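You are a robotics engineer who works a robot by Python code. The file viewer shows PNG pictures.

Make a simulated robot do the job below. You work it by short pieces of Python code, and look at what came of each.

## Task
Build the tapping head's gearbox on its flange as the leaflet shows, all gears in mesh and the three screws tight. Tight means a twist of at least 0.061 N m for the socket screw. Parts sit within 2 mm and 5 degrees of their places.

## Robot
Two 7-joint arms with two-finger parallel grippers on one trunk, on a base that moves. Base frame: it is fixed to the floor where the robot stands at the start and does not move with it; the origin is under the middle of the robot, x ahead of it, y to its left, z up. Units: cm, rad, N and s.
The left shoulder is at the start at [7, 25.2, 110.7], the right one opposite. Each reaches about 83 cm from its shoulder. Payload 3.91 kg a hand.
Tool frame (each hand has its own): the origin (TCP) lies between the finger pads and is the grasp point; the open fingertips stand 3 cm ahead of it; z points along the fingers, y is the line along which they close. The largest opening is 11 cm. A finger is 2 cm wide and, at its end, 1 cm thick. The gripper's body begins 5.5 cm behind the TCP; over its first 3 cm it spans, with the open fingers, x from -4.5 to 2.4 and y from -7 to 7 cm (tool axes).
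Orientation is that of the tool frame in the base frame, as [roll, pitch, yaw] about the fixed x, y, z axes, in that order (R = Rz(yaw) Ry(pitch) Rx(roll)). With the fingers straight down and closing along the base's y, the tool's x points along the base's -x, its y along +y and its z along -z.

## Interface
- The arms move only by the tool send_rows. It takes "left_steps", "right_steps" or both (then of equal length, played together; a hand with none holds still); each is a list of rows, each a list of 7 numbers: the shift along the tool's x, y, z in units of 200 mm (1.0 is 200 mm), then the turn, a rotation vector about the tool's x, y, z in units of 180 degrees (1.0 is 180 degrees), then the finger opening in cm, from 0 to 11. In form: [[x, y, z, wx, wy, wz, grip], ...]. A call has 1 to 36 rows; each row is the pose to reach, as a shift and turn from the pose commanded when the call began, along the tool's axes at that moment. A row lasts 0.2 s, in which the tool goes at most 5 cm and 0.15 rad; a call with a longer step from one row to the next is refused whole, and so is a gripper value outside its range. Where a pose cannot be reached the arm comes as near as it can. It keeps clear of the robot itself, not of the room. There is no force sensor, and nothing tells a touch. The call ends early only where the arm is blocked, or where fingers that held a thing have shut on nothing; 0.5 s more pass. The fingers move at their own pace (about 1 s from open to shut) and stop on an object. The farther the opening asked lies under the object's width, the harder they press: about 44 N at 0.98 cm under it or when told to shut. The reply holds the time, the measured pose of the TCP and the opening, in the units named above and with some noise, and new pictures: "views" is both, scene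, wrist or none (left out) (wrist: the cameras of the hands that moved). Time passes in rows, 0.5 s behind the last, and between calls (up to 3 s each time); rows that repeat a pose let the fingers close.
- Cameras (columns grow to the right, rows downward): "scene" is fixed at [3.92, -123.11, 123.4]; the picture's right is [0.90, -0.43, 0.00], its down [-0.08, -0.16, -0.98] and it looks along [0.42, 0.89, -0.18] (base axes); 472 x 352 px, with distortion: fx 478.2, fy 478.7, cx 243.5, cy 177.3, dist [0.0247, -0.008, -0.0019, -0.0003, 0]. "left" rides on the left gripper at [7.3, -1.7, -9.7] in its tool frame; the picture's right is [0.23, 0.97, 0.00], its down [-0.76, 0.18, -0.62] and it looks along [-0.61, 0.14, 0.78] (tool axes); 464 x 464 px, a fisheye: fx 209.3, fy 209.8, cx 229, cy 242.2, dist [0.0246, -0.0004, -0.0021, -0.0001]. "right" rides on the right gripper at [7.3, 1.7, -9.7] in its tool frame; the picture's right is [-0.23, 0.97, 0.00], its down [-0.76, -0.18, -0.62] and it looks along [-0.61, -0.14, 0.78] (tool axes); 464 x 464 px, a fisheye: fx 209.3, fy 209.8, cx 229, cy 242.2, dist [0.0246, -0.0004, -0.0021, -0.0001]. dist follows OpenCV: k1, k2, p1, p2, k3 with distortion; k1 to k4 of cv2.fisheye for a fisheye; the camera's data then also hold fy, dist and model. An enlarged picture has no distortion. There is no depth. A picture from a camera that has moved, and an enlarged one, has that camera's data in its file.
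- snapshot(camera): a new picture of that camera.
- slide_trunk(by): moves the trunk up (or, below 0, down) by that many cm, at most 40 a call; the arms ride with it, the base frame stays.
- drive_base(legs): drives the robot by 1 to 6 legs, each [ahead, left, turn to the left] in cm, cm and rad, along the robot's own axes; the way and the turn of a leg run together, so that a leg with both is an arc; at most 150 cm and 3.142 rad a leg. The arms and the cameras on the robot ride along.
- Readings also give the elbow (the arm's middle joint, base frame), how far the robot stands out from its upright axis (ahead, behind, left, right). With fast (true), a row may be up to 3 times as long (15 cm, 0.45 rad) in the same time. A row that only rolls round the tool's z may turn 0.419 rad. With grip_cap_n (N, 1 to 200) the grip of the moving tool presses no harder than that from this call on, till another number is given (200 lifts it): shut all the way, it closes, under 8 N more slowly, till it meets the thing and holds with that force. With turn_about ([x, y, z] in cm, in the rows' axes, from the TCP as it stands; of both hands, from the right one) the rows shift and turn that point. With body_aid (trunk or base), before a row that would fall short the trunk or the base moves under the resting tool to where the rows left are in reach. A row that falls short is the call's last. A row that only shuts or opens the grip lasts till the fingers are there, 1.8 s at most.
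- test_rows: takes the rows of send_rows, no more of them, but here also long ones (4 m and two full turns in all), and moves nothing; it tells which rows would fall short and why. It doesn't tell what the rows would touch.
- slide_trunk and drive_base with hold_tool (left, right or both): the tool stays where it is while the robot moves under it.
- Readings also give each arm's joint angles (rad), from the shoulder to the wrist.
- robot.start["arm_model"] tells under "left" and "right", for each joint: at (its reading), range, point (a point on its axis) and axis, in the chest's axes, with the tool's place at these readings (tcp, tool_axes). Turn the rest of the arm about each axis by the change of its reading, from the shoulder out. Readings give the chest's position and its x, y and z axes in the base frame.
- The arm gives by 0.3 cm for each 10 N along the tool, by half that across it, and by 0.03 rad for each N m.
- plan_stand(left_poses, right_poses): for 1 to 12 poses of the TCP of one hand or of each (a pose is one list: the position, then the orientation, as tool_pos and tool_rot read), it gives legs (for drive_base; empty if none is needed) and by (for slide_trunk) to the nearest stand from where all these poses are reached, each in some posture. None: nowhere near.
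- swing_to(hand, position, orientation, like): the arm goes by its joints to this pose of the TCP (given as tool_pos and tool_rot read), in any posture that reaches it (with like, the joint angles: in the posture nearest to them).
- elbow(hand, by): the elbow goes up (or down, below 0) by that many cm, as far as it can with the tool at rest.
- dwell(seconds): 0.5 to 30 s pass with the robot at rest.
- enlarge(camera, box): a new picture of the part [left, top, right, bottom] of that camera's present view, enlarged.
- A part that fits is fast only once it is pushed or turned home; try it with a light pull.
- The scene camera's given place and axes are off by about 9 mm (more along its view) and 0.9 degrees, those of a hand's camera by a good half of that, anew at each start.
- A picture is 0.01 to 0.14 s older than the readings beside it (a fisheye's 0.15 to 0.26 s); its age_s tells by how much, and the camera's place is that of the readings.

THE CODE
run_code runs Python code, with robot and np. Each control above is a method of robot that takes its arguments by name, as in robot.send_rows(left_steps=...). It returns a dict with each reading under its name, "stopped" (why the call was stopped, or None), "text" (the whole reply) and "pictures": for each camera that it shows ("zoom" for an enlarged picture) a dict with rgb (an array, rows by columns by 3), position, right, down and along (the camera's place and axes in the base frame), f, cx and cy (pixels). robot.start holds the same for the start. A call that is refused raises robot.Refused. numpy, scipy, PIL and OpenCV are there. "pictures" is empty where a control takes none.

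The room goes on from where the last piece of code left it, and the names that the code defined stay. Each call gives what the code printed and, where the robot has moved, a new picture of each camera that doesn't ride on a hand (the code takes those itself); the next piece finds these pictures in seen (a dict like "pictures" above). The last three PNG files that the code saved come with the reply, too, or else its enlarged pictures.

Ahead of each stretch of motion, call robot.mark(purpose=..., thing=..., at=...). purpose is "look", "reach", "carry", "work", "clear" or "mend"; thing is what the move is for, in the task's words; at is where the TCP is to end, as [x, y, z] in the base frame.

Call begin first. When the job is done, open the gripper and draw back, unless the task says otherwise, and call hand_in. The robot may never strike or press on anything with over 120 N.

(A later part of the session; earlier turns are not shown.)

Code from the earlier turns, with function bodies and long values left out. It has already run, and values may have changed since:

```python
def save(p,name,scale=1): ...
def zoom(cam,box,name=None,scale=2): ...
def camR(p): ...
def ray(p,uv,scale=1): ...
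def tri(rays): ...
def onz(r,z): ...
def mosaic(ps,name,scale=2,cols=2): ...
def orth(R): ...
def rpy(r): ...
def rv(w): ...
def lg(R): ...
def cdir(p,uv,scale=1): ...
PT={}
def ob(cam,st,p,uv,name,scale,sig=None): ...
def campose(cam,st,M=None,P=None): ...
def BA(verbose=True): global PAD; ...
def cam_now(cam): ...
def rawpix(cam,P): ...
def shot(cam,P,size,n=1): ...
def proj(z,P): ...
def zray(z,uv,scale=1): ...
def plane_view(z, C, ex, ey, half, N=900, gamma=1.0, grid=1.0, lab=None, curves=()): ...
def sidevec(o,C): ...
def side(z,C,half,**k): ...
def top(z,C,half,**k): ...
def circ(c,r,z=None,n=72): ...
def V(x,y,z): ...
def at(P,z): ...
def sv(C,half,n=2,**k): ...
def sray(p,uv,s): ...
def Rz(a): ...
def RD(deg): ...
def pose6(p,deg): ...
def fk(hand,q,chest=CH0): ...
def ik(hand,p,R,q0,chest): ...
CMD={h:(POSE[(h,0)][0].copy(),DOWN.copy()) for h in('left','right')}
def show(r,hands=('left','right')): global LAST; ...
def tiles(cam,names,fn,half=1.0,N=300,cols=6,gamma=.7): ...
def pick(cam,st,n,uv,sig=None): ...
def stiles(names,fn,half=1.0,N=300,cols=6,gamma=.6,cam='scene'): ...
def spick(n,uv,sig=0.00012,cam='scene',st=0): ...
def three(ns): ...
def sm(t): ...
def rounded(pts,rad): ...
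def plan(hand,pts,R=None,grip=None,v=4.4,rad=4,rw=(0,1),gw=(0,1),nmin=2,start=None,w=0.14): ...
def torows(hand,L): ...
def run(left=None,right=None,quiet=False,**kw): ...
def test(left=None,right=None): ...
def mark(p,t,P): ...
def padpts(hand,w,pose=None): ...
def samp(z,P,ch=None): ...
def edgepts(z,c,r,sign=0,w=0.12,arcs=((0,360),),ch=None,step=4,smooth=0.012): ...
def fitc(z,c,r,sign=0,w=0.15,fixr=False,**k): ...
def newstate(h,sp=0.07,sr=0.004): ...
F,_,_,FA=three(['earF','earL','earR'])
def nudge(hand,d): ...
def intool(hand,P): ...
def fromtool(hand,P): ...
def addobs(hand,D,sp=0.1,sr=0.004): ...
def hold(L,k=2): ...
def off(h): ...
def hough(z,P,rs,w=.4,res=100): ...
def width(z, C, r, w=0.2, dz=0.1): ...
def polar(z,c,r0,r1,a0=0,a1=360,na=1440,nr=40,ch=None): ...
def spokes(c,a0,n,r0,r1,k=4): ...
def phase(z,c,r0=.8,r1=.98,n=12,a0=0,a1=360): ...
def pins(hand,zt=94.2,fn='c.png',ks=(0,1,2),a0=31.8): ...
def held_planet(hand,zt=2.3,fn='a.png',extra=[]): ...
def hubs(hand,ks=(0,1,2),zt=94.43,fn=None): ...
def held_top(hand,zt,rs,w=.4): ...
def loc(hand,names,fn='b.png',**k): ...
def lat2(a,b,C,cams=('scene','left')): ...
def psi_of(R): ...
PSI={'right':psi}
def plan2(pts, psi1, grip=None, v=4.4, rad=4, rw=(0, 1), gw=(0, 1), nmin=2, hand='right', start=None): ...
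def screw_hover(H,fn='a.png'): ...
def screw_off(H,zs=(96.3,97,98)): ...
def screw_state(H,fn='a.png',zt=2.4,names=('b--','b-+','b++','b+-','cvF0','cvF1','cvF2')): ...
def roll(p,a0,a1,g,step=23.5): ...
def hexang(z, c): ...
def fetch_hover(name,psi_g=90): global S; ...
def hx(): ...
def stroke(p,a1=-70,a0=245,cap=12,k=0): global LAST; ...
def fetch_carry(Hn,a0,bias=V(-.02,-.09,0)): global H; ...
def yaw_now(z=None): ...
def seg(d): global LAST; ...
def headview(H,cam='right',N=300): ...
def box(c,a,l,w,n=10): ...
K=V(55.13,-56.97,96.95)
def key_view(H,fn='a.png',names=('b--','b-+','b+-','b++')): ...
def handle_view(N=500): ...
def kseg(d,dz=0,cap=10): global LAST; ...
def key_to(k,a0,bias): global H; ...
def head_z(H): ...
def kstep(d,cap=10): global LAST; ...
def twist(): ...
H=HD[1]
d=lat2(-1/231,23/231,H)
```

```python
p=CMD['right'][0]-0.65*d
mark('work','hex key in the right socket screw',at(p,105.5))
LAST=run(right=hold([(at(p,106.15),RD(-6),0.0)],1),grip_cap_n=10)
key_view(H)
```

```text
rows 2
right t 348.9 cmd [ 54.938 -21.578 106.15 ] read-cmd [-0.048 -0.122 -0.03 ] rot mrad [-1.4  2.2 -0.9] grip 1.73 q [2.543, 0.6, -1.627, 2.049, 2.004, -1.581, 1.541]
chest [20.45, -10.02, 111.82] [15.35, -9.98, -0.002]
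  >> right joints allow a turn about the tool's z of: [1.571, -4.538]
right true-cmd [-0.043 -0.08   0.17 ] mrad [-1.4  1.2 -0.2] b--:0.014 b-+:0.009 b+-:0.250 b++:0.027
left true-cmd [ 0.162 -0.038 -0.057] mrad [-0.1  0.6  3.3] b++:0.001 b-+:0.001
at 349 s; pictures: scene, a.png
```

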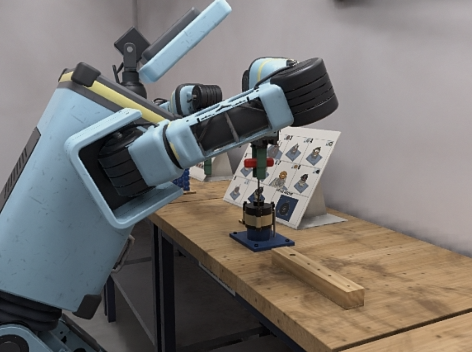

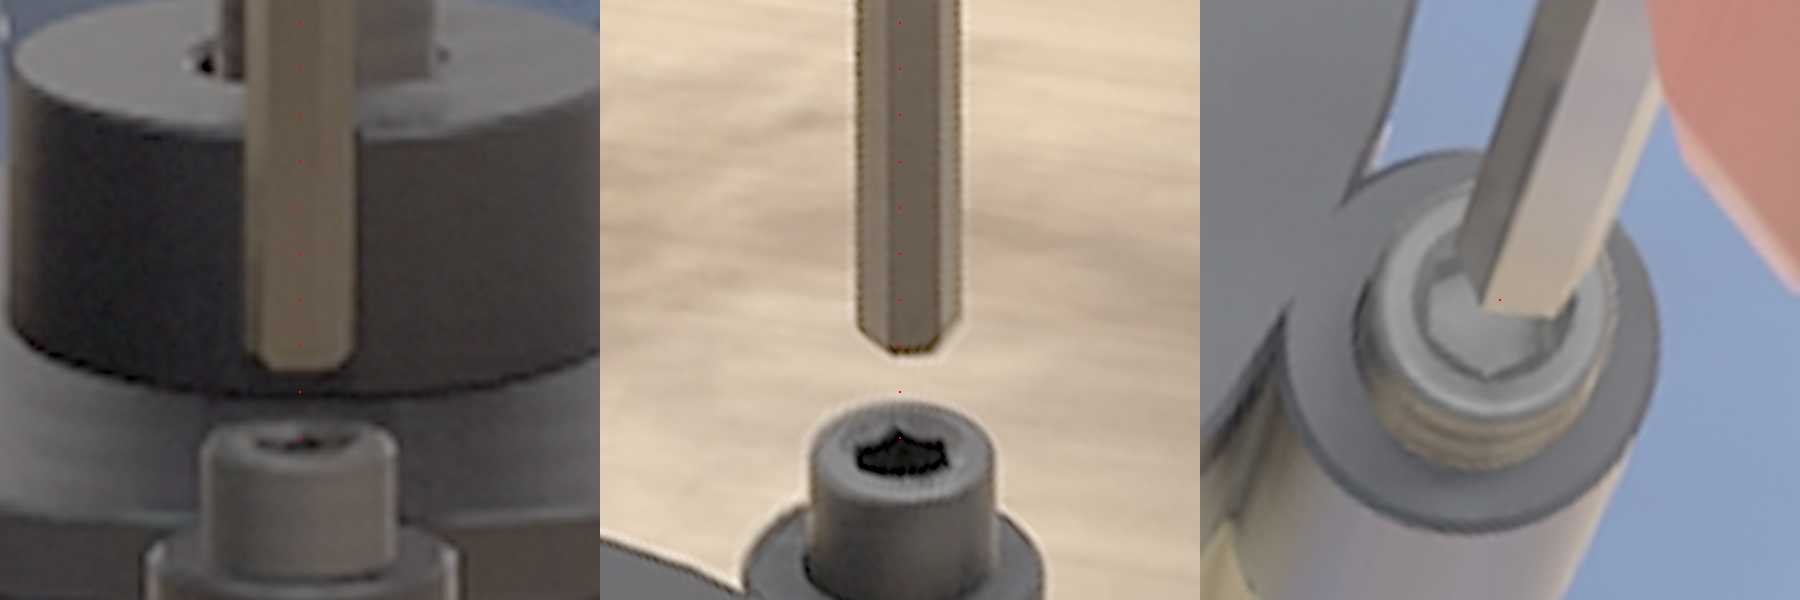

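```python
p=CMD['right'][0]+V(.01,.02,0)
LAST=run(right=hold([(at(p,z),RD(-6),0.0) for z in (105.9,105.65,105.48)],1),grip_cap_n=10)
key_view(H,names=('b--','b-+','b++')); print(twist(),yaw_now())
```

```text
rows 4
right t 349.8 cmd [ 54.948 -21.558 105.48 ] read-cmd [-0.148  0.128  0.44 ] rot mrad [ 3.5 -1.4 -0.9] grip 1.73 q [2.536, 0.599, -1.628, 2.056, 1.995, -1.573, 1.548]
chest [20.38, -10.05, 111.75] [15.35, -9.98, -0.002]
  >> right joints allow a turn about the tool's z of: [1.571, -4.712]
right true-cmd [-0.04   0.125  0.309] mrad [ 1.5 -0.4  0.2] b--:0.010 b-+:0.007 b++:0.009
left true-cmd [ 0.13  -0.029 -0.031] mrad [-0.1  0.5  3.2] b++:0.001 b-+:0.001
0.1 [-0.9  0.5  0.1]
at 350 s; pictures: scene, a.png
```

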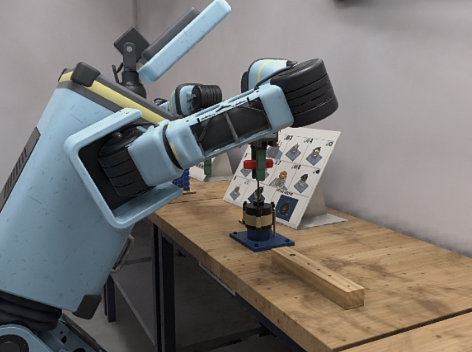

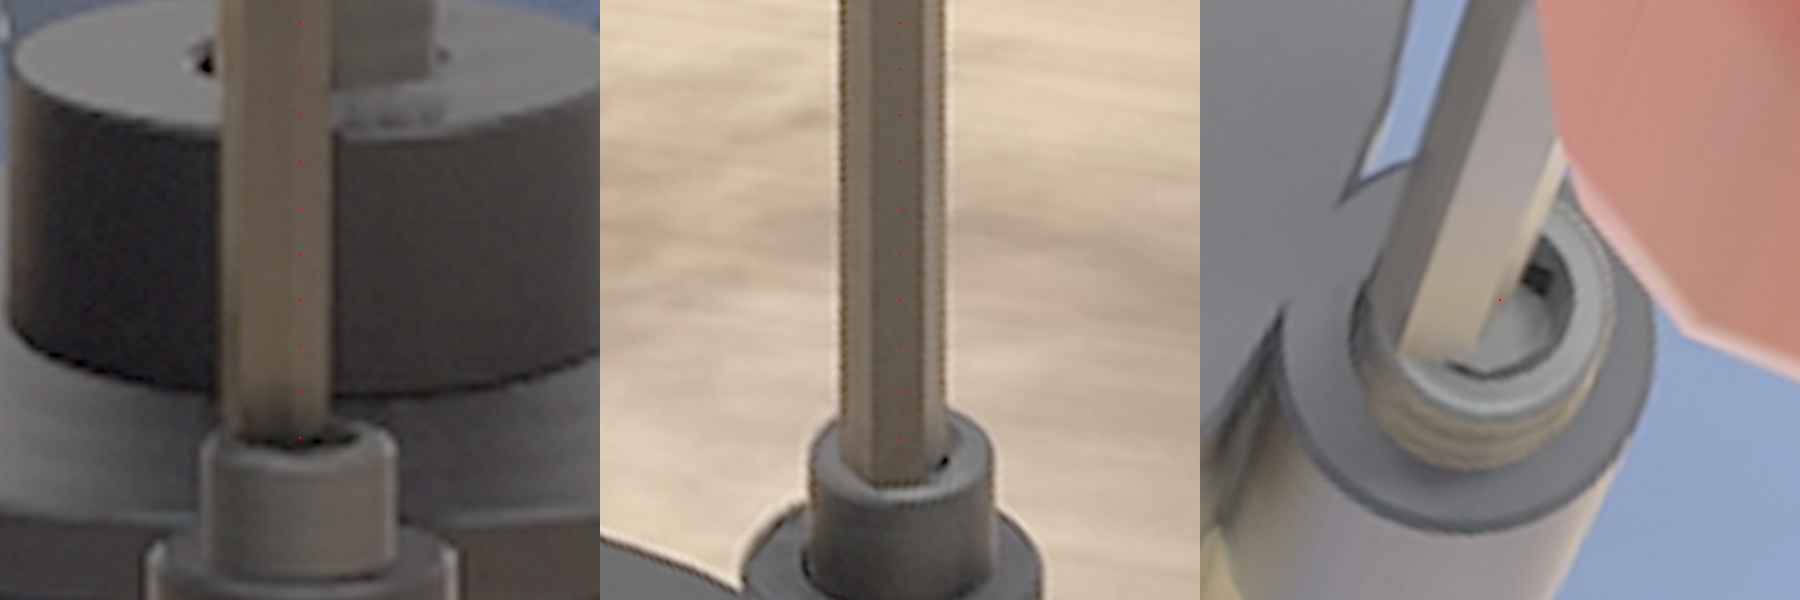

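```python
d=lat2(-25/231,-9/231,H); print(d)
p0=CMD['right'][0]; p=p0-0.8*d
LAST=run(right=hold([(at((p0+p)/2,105.72),RD(-6),0.0),(at(p,105.72),RD(-6),0.0),(at(p,105.6),RD(-6),0.0)],1),grip_cap_n=10)
key_view(H,names=('b--','b-+','b++')); print(twist(),yaw_now())
```

```text
[-0.021  0.196  0.   ]
rows 4
right t 350.8 cmd [ 54.966 -21.715 105.6  ] read-cmd [-0.076  0.025  0.02 ] rot mrad [ 0.7  0.9 -1.9] grip 1.72 q [2.531, 0.604, -1.63, 2.058, 1.991, -1.573, 1.545]
chest [20.34, -9.95, 111.77] [15.35, -9.98, -0.002]
  >> right joints allow a turn about the tool's z of: [1.571, -4.538]
right true-cmd [-0.042  0.089 -0.026] mrad [ 0.1  0.8 -0.1] b--:0.012 b-+:0.009 b++:0.013
left true-cmd [ 0.146 -0.034 -0.053] mrad [-0.1  0.5  4.2] b++:0.001 b-+:0.001
0.0 [-1.9  1.1 -0.3]
at 351 s; pictures: scene, a.png
```

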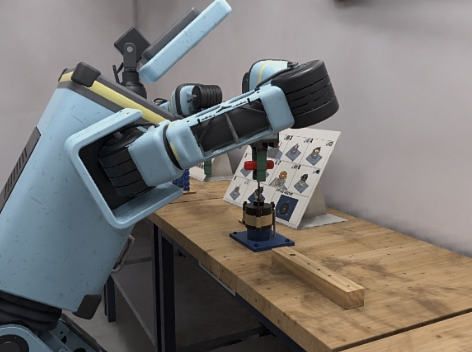

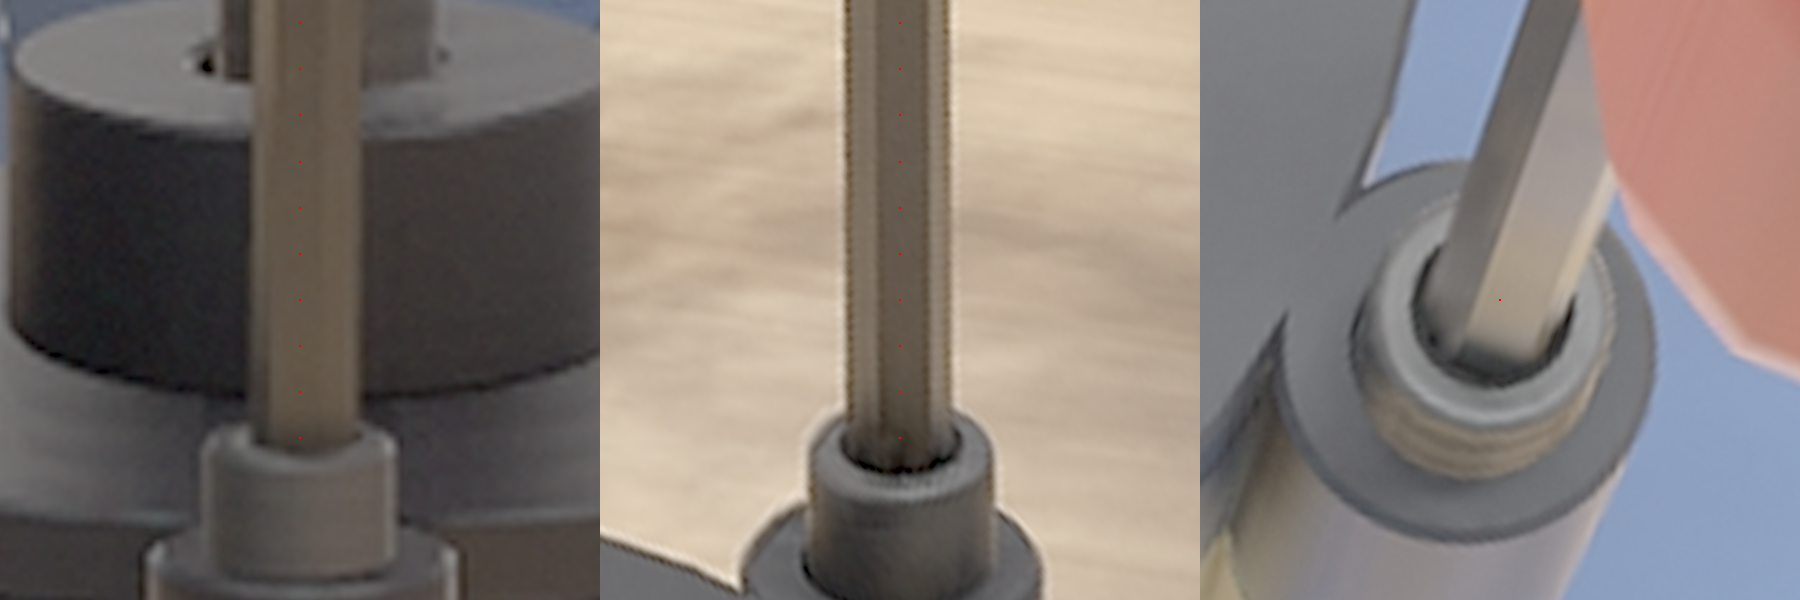

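```python
mark('work','right socket screw',at(CMD['right'][0],105.5))
tw=kseg(16,dz=-0.1)
for i in range(6):
    if tw>=1.6: break
    tw,y=kstep(8 if tw<1.2 else 5)
key_view(H,names=('b--','b-+','b++'))
```

```text
psi -22 t 351.7 grip 1.73 handle 1.0 yaw lag [ 8.4 11.8  7.7] pos [-0.126  0.055  0.09 ] None
psi -30 t 352.4 grip 1.75 handle 1.5 yaw lag [7.  9.8 6.1] None
psi -35 t 353.0 grip 1.78 handle 2.2 yaw lag [7.3 9.6 6.9] None
right true-cmd [-0.022  0.139  0.044] mrad [ 0.5  1.4 18.9] b--:0.009 b-+:0.007 b++:0.006
left true-cmd [ 0.133 -0.032 -0.057] mrad [-0.1  0.6  3.3] b++:0.001 b-+:0.001
at 353 s; pictures: scene, a.png
```

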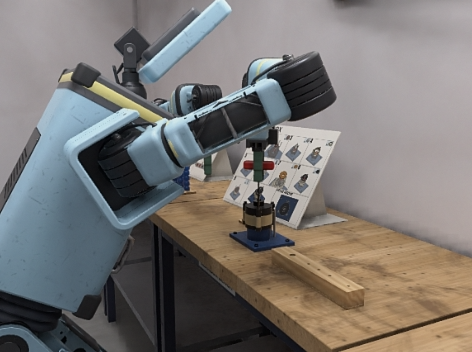

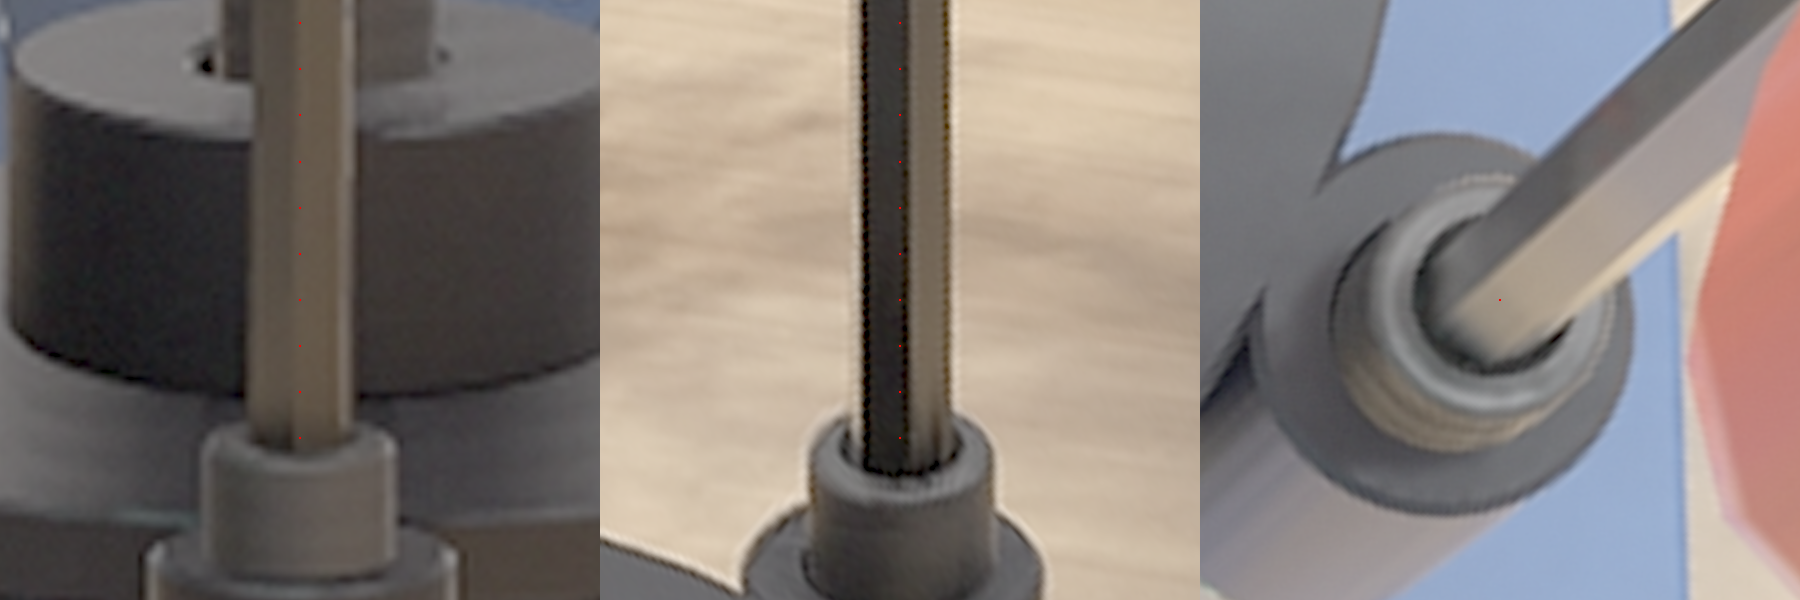

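```python
KH=V(55.13,-56.97,89.29)
zs=shot('scene',KH,4,2); zl=shot('left',KH,8,2)
ZS0=zs
mosaic([side(zs,KH+V(0,0,.6),1.3,N=600,grid=0,gamma=.7,curves=[np.array([KH+V(0,0,d) for d in np.arange(0,2,.2)])]),top(zs,KH,1.5,N=600,grid=0,gamma=.7,curves=[KH[None]]),side(zl,KH+V(0,0,.6),3,N=600,grid=0,gamma=.7,curves=[np.array([KH+V(0,0,d) for d in np.arange(0,2,.2)])])],'a.png',1,3)
print([ (k,np.round(v,2)) for k,v in PT.items() if 'scr' in k or 'key' in k])
p=CMD['right'][0]; a=PSI['right']+8
T=V(55.11,-56.85,100.1)
L=[(p,RD(a),0.0),(p+V(0,0,.4),RD(a+1),0.0),(p+V(0,0,1.0),RD(a+2),0.0)]
L+=plan2([at(p,109),V(55,-32,109),at(T,104),T],2.1,rad=2.5,rw=(0,.8),start=(L[-1][0],a+2,0.0))
print(len(L)); print(np.array([l[0] for l in L])); test(right=L)
```

```text
[('keyhole', array([ 55.02, -57.16,  89.29])), ('scr1', array([ 54.62, -44.67,  91.82])), ('scr2', array([ 54.72, -48.17,  91.82])), ('scr3', array([ 54.84, -51.67,  91.82]))]
17
[[ 54.966 -21.715 105.5  ]
 [ 54.966 -21.715 105.9  ]
 [ 54.966 -21.715 106.5  ]
 [ 54.966 -21.759 107.086]
 [ 54.968 -22.497 108.51 ]
 [ 54.976 -24.923 109.   ]
 [ 54.987 -28.156 109.   ]
 [ 55.    -31.916 108.883]
 [ 55.018 -35.972 108.201]
 [ 55.036 -40.18  107.354]
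 [ 55.055 -44.387 106.508]
 [ 55.073 -48.422 105.696]
 [ 55.089 -52.111 104.953]
 [ 55.103 -55.256 104.224]
 [ 55.11  -56.771 102.329]
 [ 55.11  -56.85  100.688]
 [ 55.11  -56.85  100.1  ]]
right 17 every row is in reach
at 353 s; pictures: scene, a.png
```

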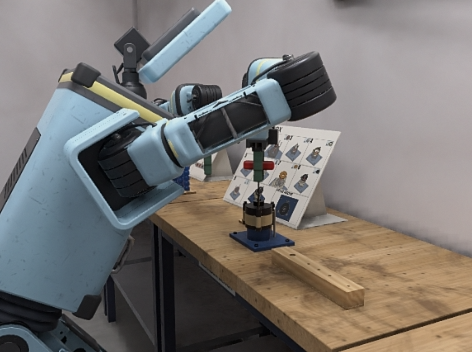

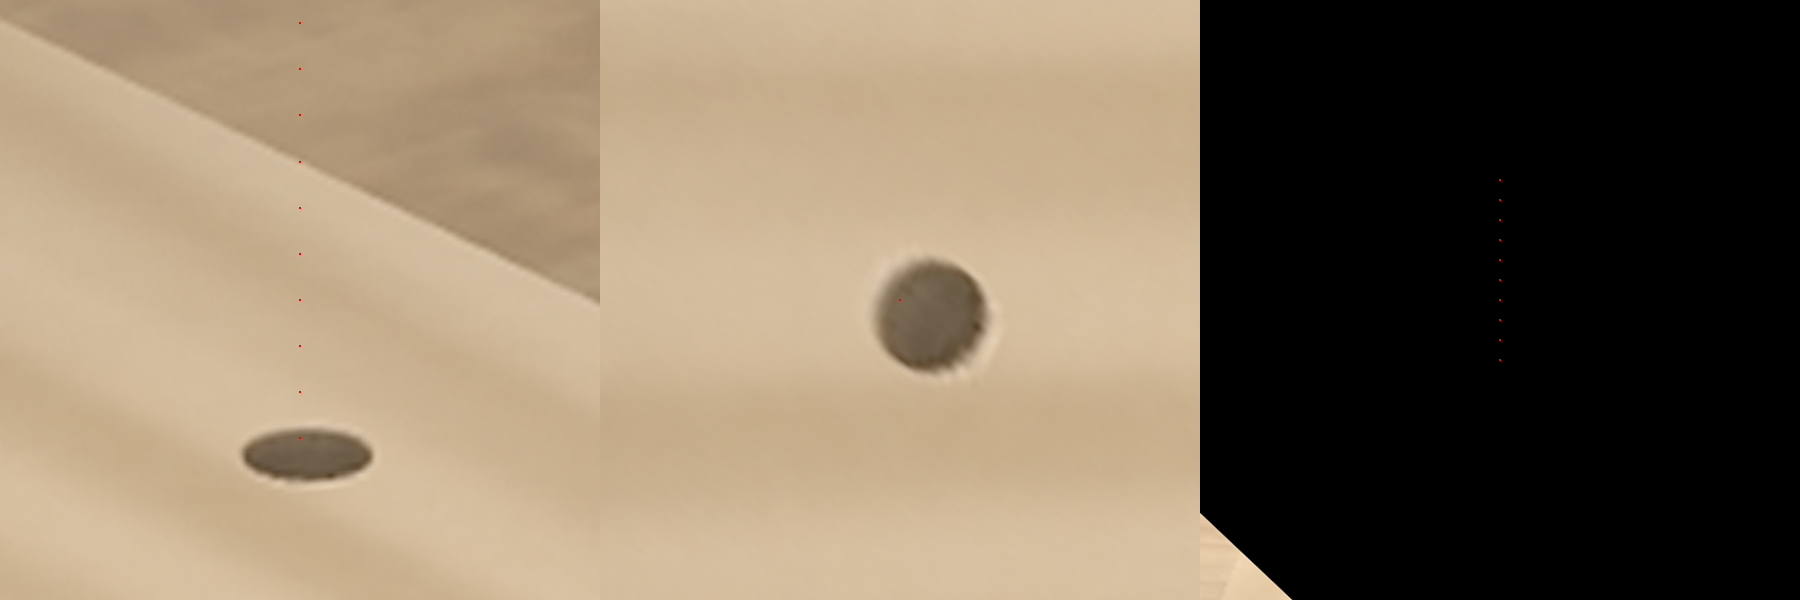

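```python
KH=V(55.05,-57.12,89.29)
p=CMD['right'][0]; a=PSI['right']+9
T=V(55.06,-57.02,99.95)
L=[(p,RD(a),0.0),(p+V(0,0,.4),RD(a+1),0.0),(p+V(0,0,1.0),RD(a+2),0.0)]
L+=plan2([at(p,109),V(55,-32,109),at(T,104),T],2.1,rad=2.5,rw=(0,.8),start=(L[-1][0],a+2,0.0))
mark('carry','hex key',at(KH,96.4)); LAST=run(right=hold(L,2),grip_cap_n=10); PSI['right']=2.1
def hole_view(fn='a.png'):
    C=KH+V(0,0,.6); zs=shot('scene',C,4,2); zr=shot('right',C,3,2)
    mosaic([side(zs,C,1.3,N=600,grid=0,gamma=.7,curves=[np.array([KH+V(0,0,d) for d in np.arange(0,2,.2)])]),top(zr,KH,1,N=600,grid=0,gamma=.7,curves=[KH[None]]),side(zr,C,1.3,N=600,grid=0,gamma=.7,curves=[np.array([KH+V(0,0,d) for d in np.arange(0,2,.2)])])],fn,1,3); return zs,zr
Z=hole_view()
```

```text
rows 19
right t 356.8 cmd [ 55.06 -57.02  99.95] read-cmd [-0.14  0.    0.02] rot mrad [1.6 0.1 0.9] grip 1.76 q [2.454, 1.499, -1.705, 1.976, 1.691, -1.778, 0.445]
chest [20.35, -10.15, 111.71] [15.35, -9.98, -0.002]
  >> right joints allow a turn about the tool's z of: [2.443, -3.316]
at 357 s; pictures: scene, a.png
```

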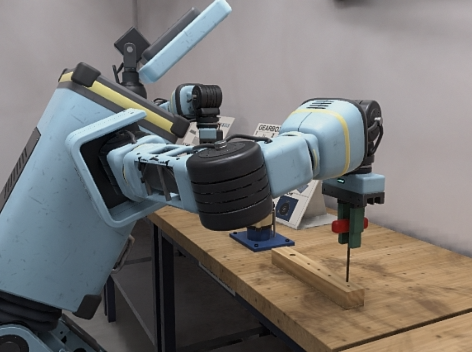

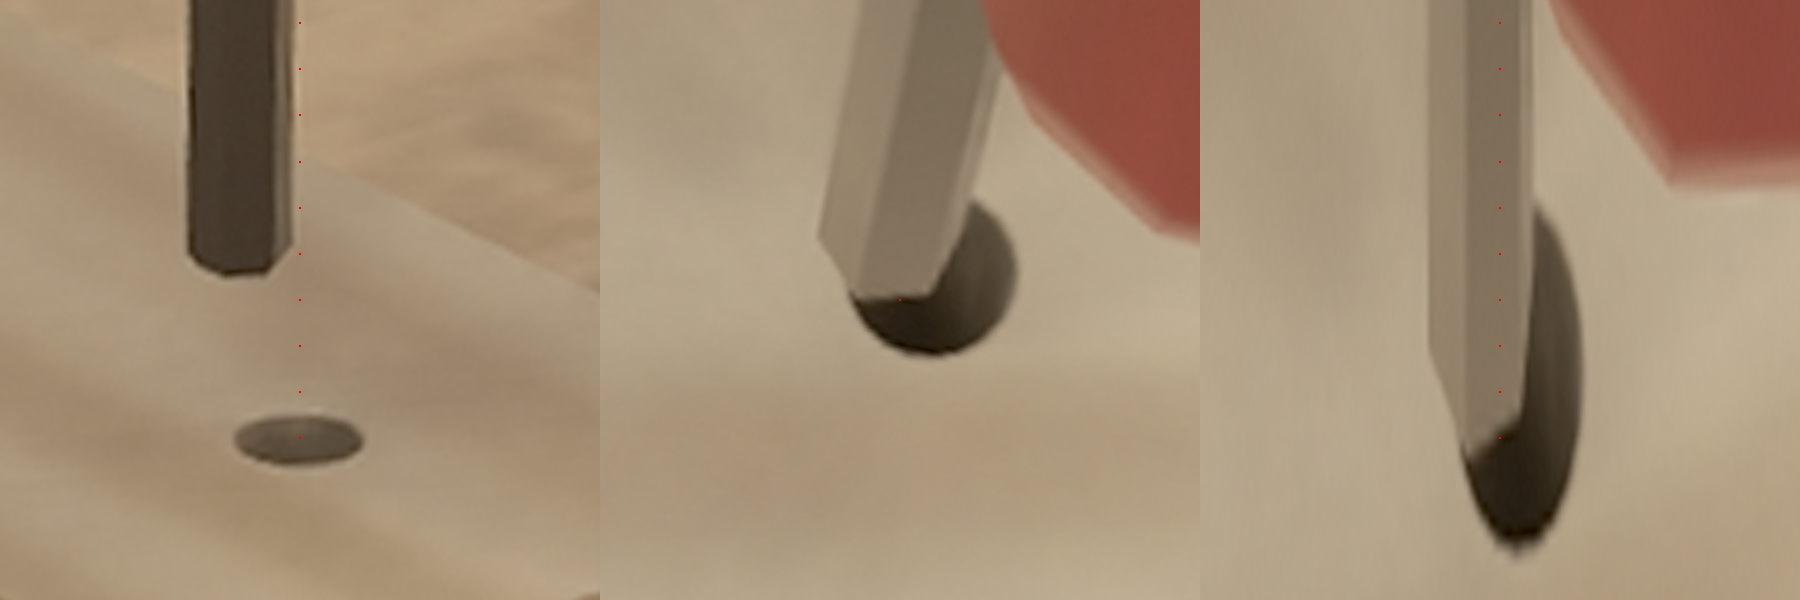

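```python
d=lat2(-59/231,-38/231,KH,cams=('scene','right')); print(d)
print([sidevec(cam_now(c)[0],KH) for c in ('scene','right')], cam_now('right')[0], cam_now('scene')[0])
def tipoff(tip_top,hole_top,tip_sc,hole_sc):
    # triangulate tip - hole from the top view of the hand camera (300 px/cm) and the scene side view (231 px/cm)
    cr=cam_now('right')[0]; cs=cam_now('scene')[0]
    a=KH+V(-(tip_top[1]-hole_top[1])/300,-(tip_top[0]-hole_top[0])/300,0)
    b=KH+sidevec(cs,KH)*(tip_sc[0]-hole_sc[0])/231+V(0,0,-(tip_sc[1]-hole_sc[1])/231)
    A=0;B=0;Ms=[]
    for c,q in((cr,a),(cs,b)):
        u=(q-c)/np.linalg.norm(q-c); M=np.eye(3)-np.outer(u,u); A=A+M; B=B+M@q; Ms.append((M,q))
    X=np.linalg.solve(A,B); return X-KH,[np.linalg.norm(M@(X-q)) for M,q in Ms]
print(tipoff((889,231),(933,272),(240,253),(299,440)))
```

```text
[-0.162  0.207  0.   ]
[array([ 0.784, -0.62 ,  0.   ]), array([-0.231, -0.973,  0.   ])] [ 48.187 -55.492 109.031] [   3.284 -122.568  124.102]
(array([-0.149,  0.21 ,  0.784]), [np.float64(0.008816675114393657), np.float64(0.008816675114413391)])
at 357 s; pictures: none, as the robot has not moved
```

```python
p=CMD['right'][0]+V(.125,-.17,0)
LAST=run(right=hold([(at(p,99.7),RD(2.1),0.0),(at(p,99.38),RD(2.1),0.0)],2),grip_cap_n=10)
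Z=hole_view()
```

```text
rows 4
right t 357.7 cmd [ 55.185 -57.19   99.38 ] read-cmd [-0.165 -0.09  -0.03 ] rot mrad [1.6 0.1 0.9] grip 1.76 q [2.44, 1.504, -1.71, 1.972, 1.682, -1.765, 0.436]
chest [20.35, -10.15, 111.71] [15.35, -9.98, -0.002]
  >> right joints allow a turn about the tool's z of: [2.443, -3.316]
at 358 s; pictures: scene, a.png
```

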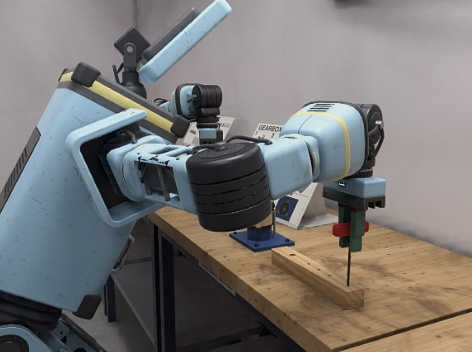

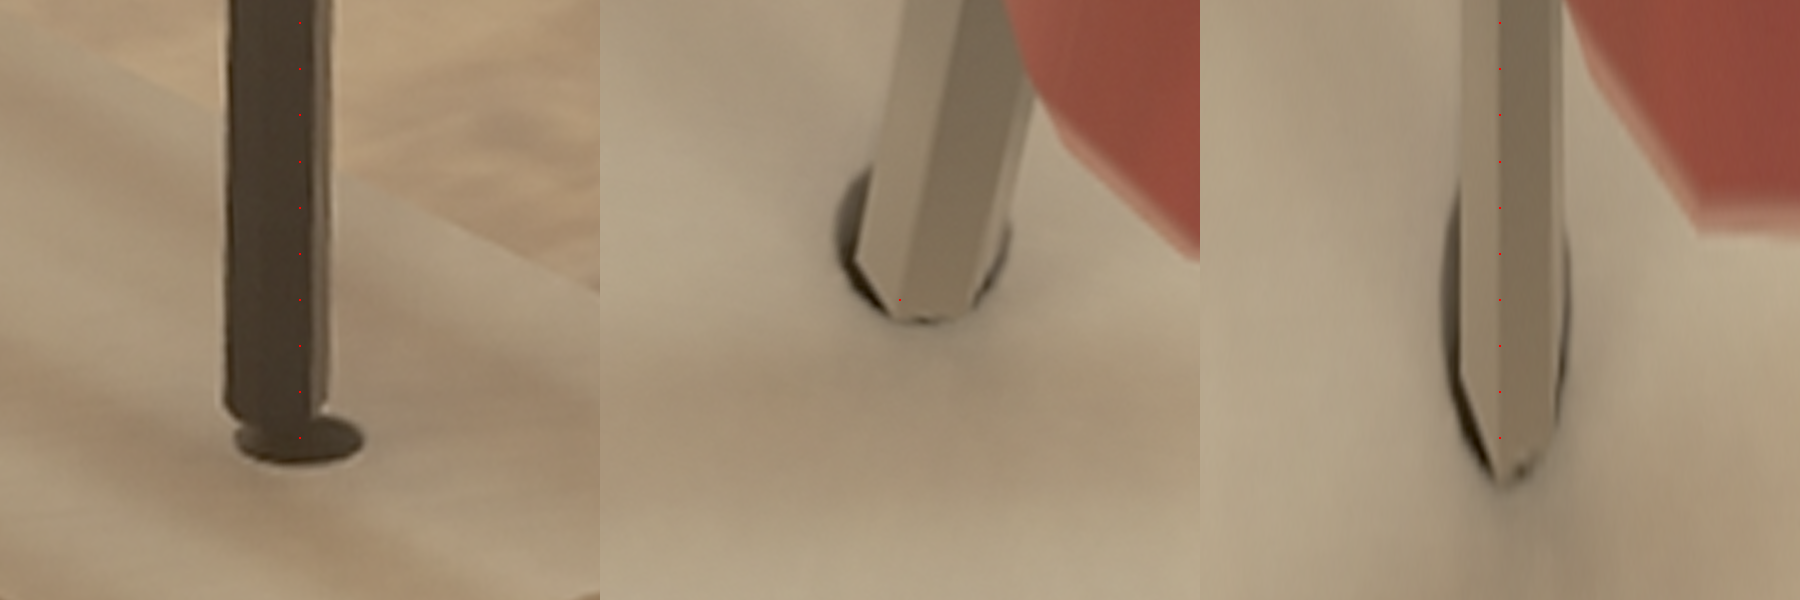

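```python
d=lat2(-23.5/231,5/231,KH,cams=('scene','right')); print(d,tipoff((927,255),(923,237),(275.5,402),(299,440)))
p=CMD['right'][0]+V(.115,0,0)
LAST=run(right=hold([(at(p,99.36),RD(2.1),0.0),(at(p,99.2),RD(2.1),0.0),(at(p,98.9),RD(2.1),0.0)],1),grip_cap_n=10)
Z=hole_view()
```

```text
[-0.126  0.005  0.   ] (array([-0.128,  0.002,  0.197]), [np.float64(0.00017514188104327774), np.float64(0.00017514188104447877)])
rows 4
right t 358.6 cmd [ 55.3  -57.19  98.9 ] read-cmd [-0.12  0.12  0.24] rot mrad [-1.4 -4.1  0.9] grip 1.76 q [2.433, 1.499, -1.71, 1.97, 1.676, -1.754, 0.436]
chest [20.31, -10.11, 111.72] [15.35, -9.98, -0.002]
  >> right joints allow a turn about the tool's z of: [2.443, -3.316]
at 359 s; pictures: scene, a.png
```

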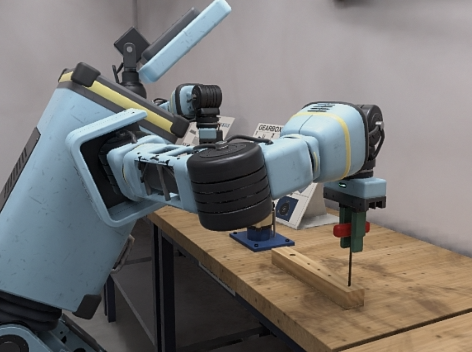

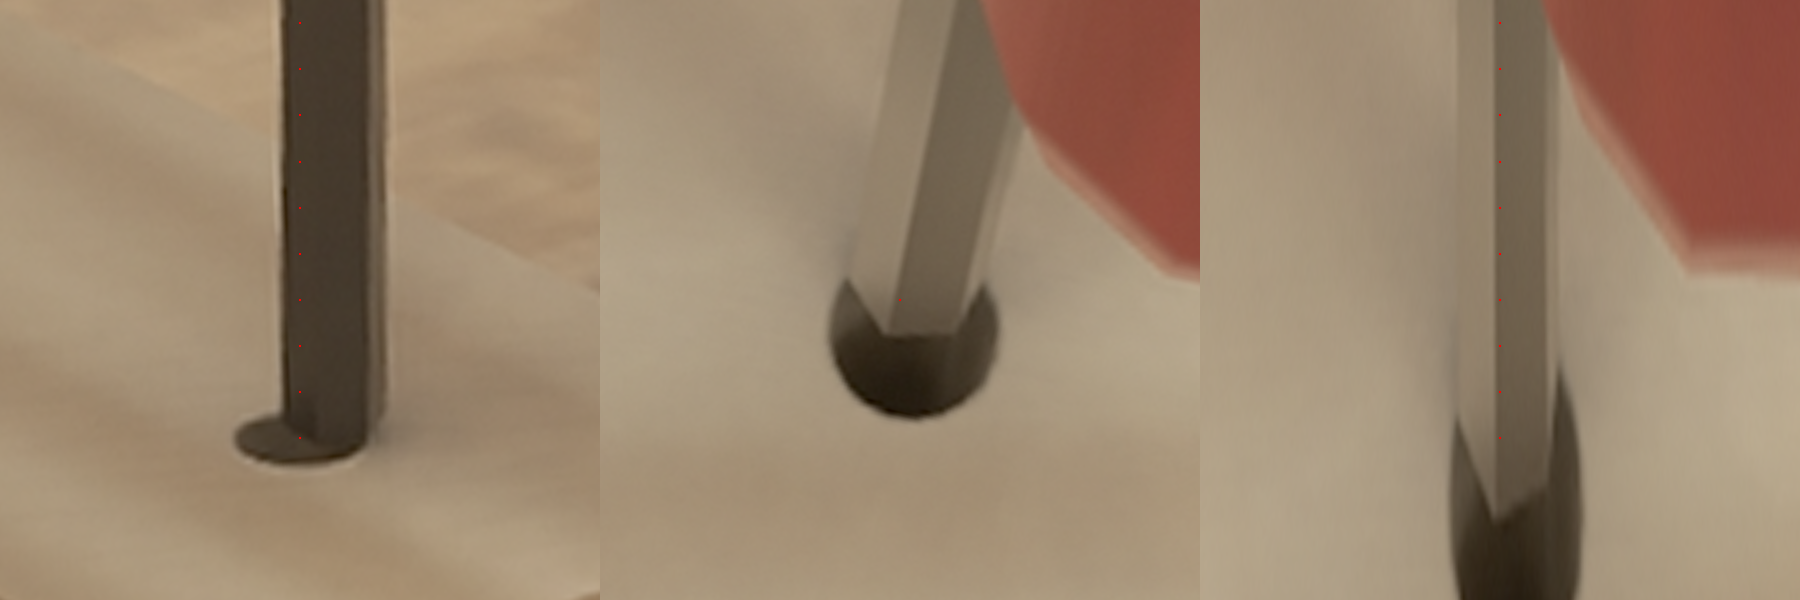

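```python
p0=CMD['right'][0]; p=p0+V(-.17,0,0)
LAST=run(right=hold([(at((p0+p)/2,99.03),RD(2.1),0.0),(at(p,99.03),RD(2.1),0.0),(at(p,98.85),RD(2.1),0.0)],1),grip_cap_n=10)
Z=hole_view()
```

```text
rows 4
right t 359.5 cmd [ 55.13 -57.19  98.85] read-cmd [ 0.14 -0.05  0.42] rot mrad [ 0.7 -3.   0.9] grip 1.75 q [2.431, 1.504, -1.709, 1.969, 1.677, -1.754, 0.431]
chest [20.35, -9.99, 111.69] [15.34, -9.98, -0.002]
  >> right joints allow a turn about the tool's z of: [2.443, -3.316]
at 360 s; pictures: scene, a.png
```

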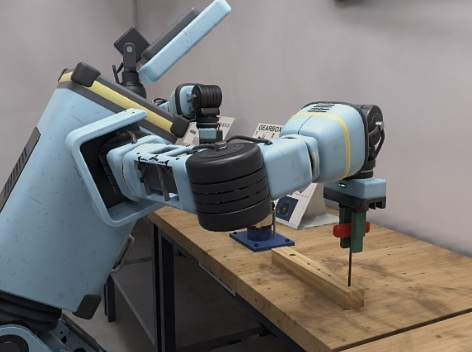

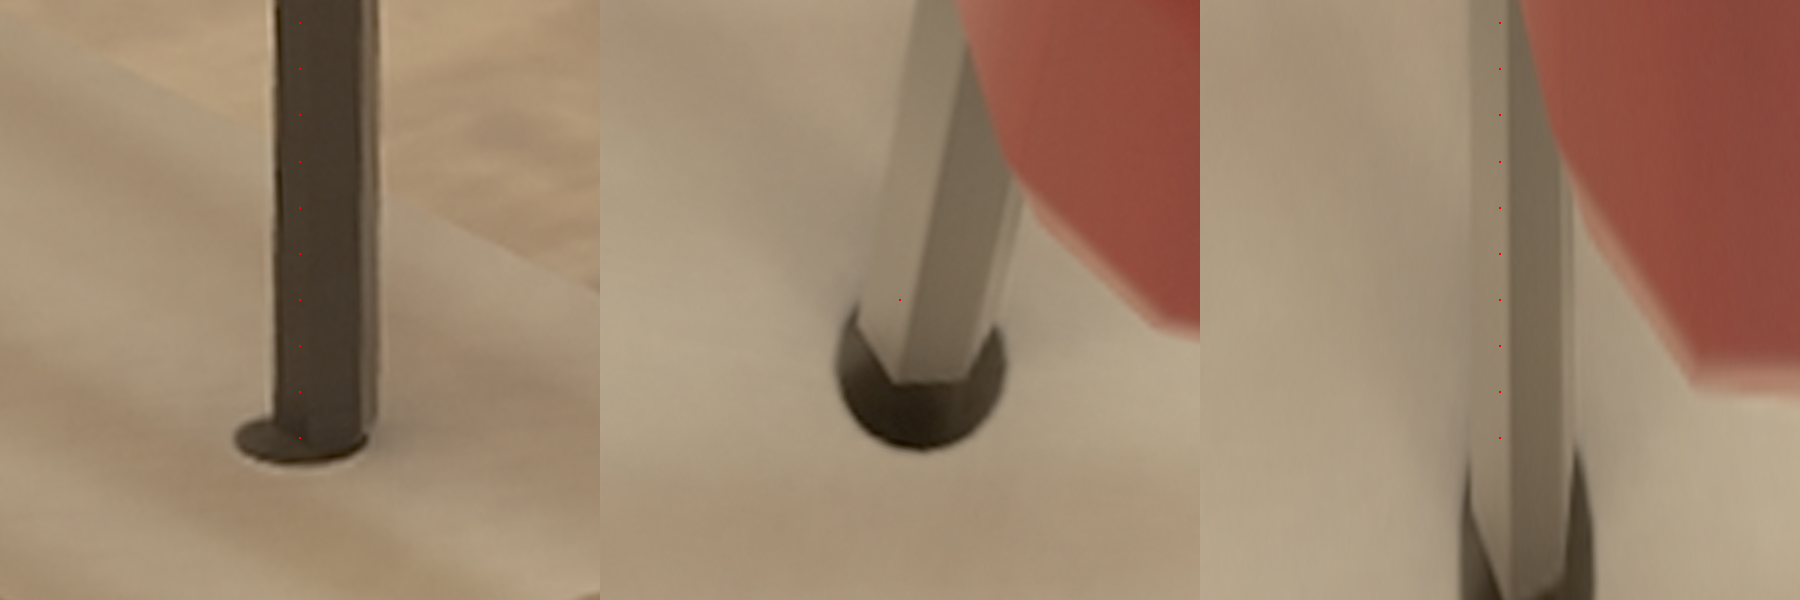

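```python
p0=CMD['right'][0]; p=V(55.03,-57.2,0)
LAST=run(right=hold([(at((p0+p)/2,99.1),RD(2.1),0.0),(at(p,99.1),RD(2.1),0.0)],1),grip_cap_n=10)
Z=hole_view()
```

```text
rows 3
right t 360.4 cmd [ 55.03 -57.2   99.1 ] read-cmd [-0.01  0.11  0.08] rot mrad [ 2.6 -0.9  1.9] grip 1.75 q [2.429, 1.508, -1.707, 1.977, 1.677, -1.756, 0.436]
chest [20.5, -10.02, 111.72] [15.35, -9.98, -0.002]
  >> right joints allow a turn about the tool's z of: [2.443, -3.316]
at 360 s; pictures: scene, a.png
```

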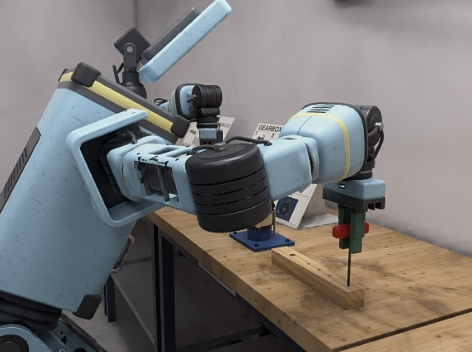

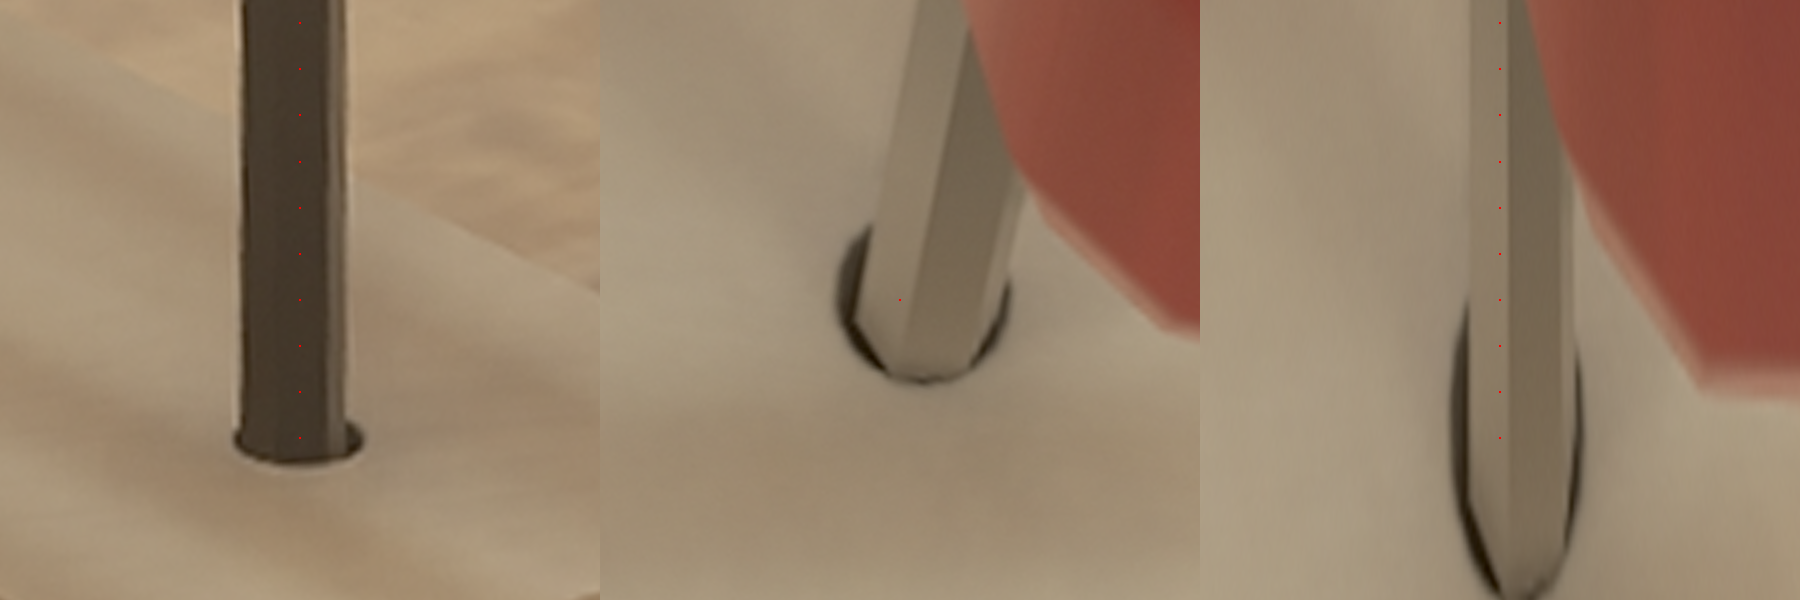

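```python
LAST=run(right=[(V(55.05,-57.2,98.95),RD(2.1),0.0),(V(55.07,-57.2,98.7),RD(2.1),0.0),(V(55.08,-57.2,98.4),RD(2.1),0.0)],grip_cap_n=10)
if LAST['right_tool_pos'][2]<98.7:
    L=plan('right',[V(55.1,-57.17,96.32)],v=.8)
    LAST=run(right=L,grip_cap_n=10)
zs=shot('scene',KH+V(0,0,5),14,2)
mosaic([side(zs,KH+V(0,0,5),6,N=900,grid=0,gamma=.7,curves=[np.array([KH+V(0,0,d) for d in np.arange(0,10,.5)]),K[None]])],'b.png',1,1)
Z=hole_view()
```

```text
rows 3
right t 361.3 cmd [ 55.08 -57.2   98.4 ] read-cmd [ 0.09 -0.04  0.12] rot mrad [0.6 1.  1.9] grip 1.75 q [2.417, 1.51, -1.712, 1.979, 1.669, -1.742, 0.435]
chest [20.49, -10.02, 111.73] [15.35, -9.98, -0.002]
  >> right joints allow a turn about the tool's z of: [2.443, -3.316]
rows 4
right t 362.5 cmd [ 55.1  -57.17  96.32] read-cmd [0.03 0.08 0.02] rot mrad [-0.7  4.   0.9] grip 1.75 q [2.374, 1.513, -1.731, 1.988, 1.642, -1.688, 0.436]
chest [20.48, -10.02, 111.73] [15.35, -9.98, -0.002]
  >> right joints allow a turn about the tool's z of: [2.443, -3.316]
at 363 s; pictures: scene, b.png, a.png
```

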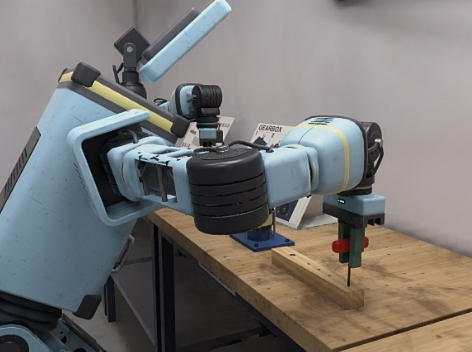

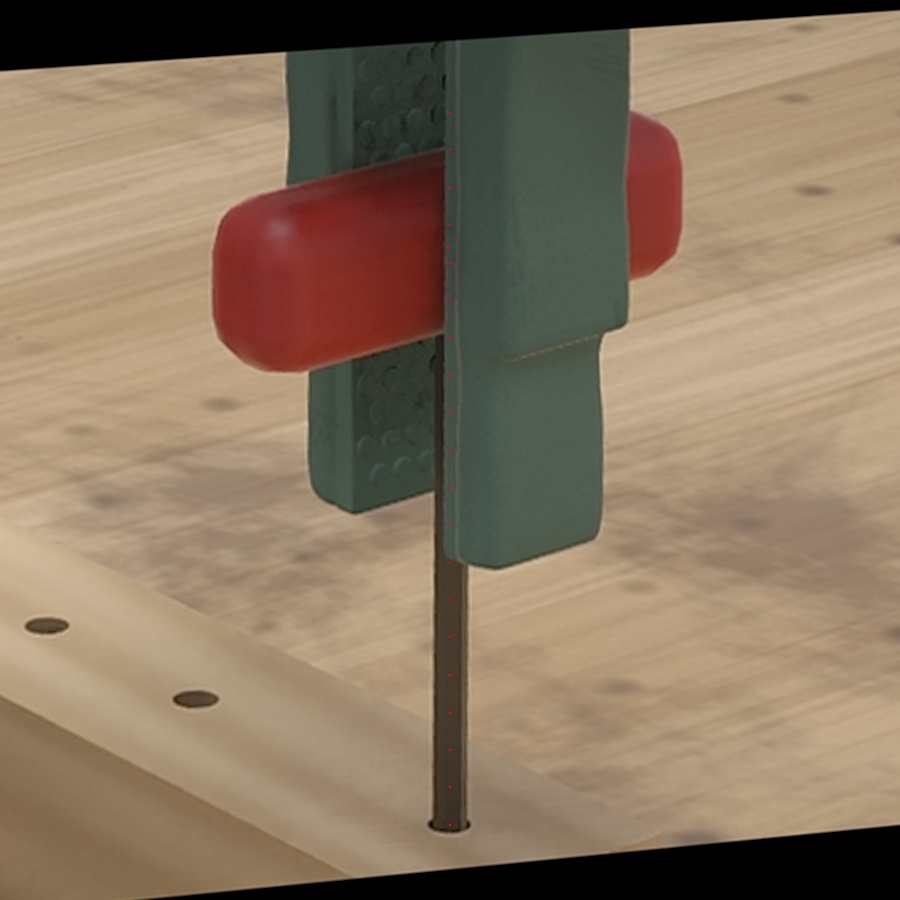

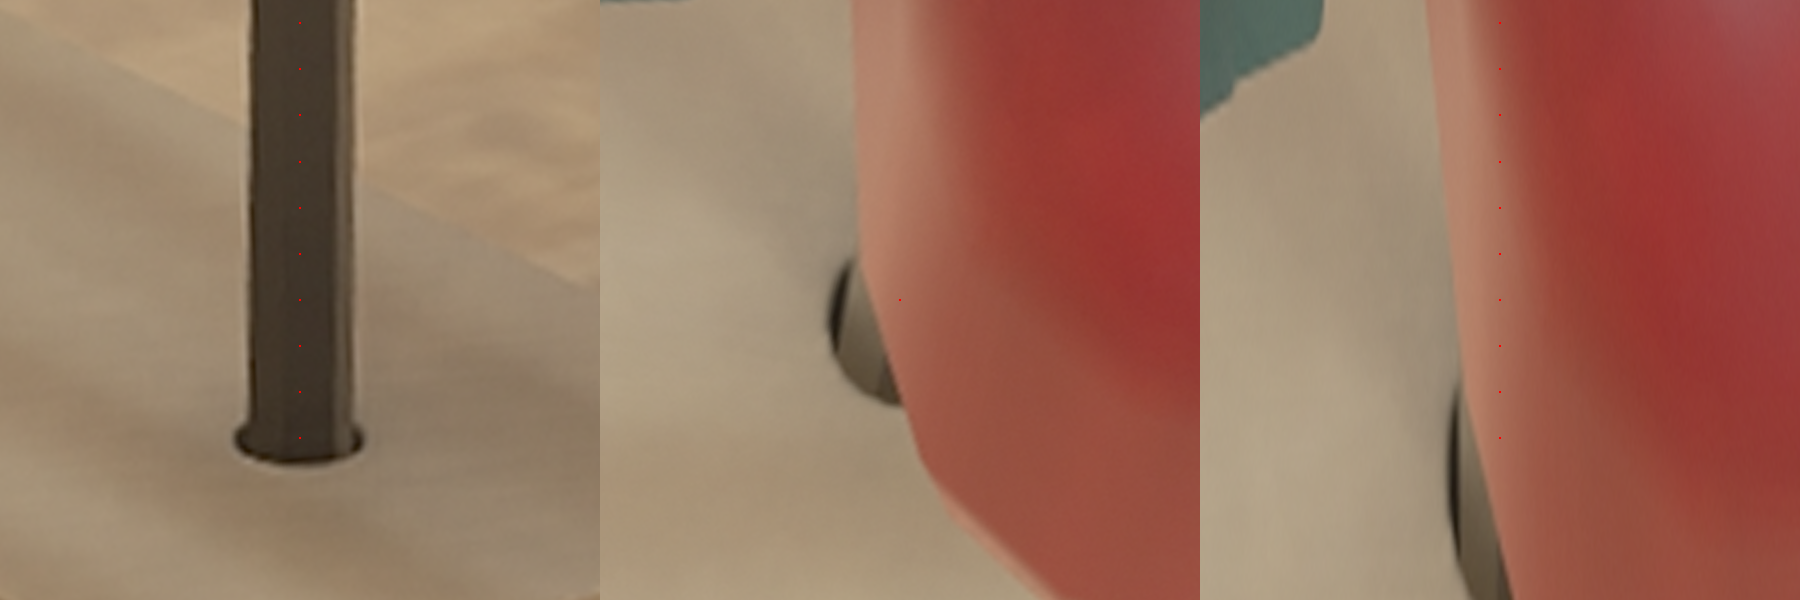

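```python
p=CMD['right'][0]; E=V(48,-56,112)
L=[(p,RD(2.1),3.8)]+plan('right',[at(p,105),E],grip=6,rad=3,gw=(0,.6),start=(p,RD(2.1),3.8))
test(right=L)
mark('clear','hex key',E); LAST=run(right=L)
C=at(F,93)
zs=shot('scene',C,13,2); zl=shot('left',C,12,2); zk=shot('scene',KH+V(0,0,5),14,2)
mosaic([side(zs,C,6.5,N=900,grid=0,gamma=.55),side(zl,C,6.5,N=900,grid=0,gamma=.55)],'a.png',1,2)
mosaic([side(zk,KH+V(0,0,5),6,N=500,grid=0,gamma=.7,curves=[K[None]])],'b.png',1,1)
```

```text
right 8 right hand would fall short: row 6, 7, 8 (row 6: joint 1, 6 at its end (1 is at the shoulder); short by 0.7 cm and 0.0 rad; another posture of the arm reaches the last pose; with body_aid the robot looks for a place from which the rows are in reach)
rows 8
right t 364.8 cmd [ 48. -56. 112.] read-cmd [ 2.88 -0.42 -3.17] rot mrad [-0.6 -1.   1.9] grip 5.99 q [2.663, 1.515, -1.634, 2.009, 1.84, -2.021, 0.513]
chest [20.32, -10.01, 112.01] [15.35, -9.98, -0.002]
  >> right hand out of reach, approached as far as the arm can: row 6 (row 6: joint 1, 6 at its end (1 is at the shoulder); short by 0.7 cm and 0.0 rad)
  >> right joints allow a turn about the tool's z of: [2.443, -3.491]
at 365 s; pictures: scene, a.png, b.png
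```

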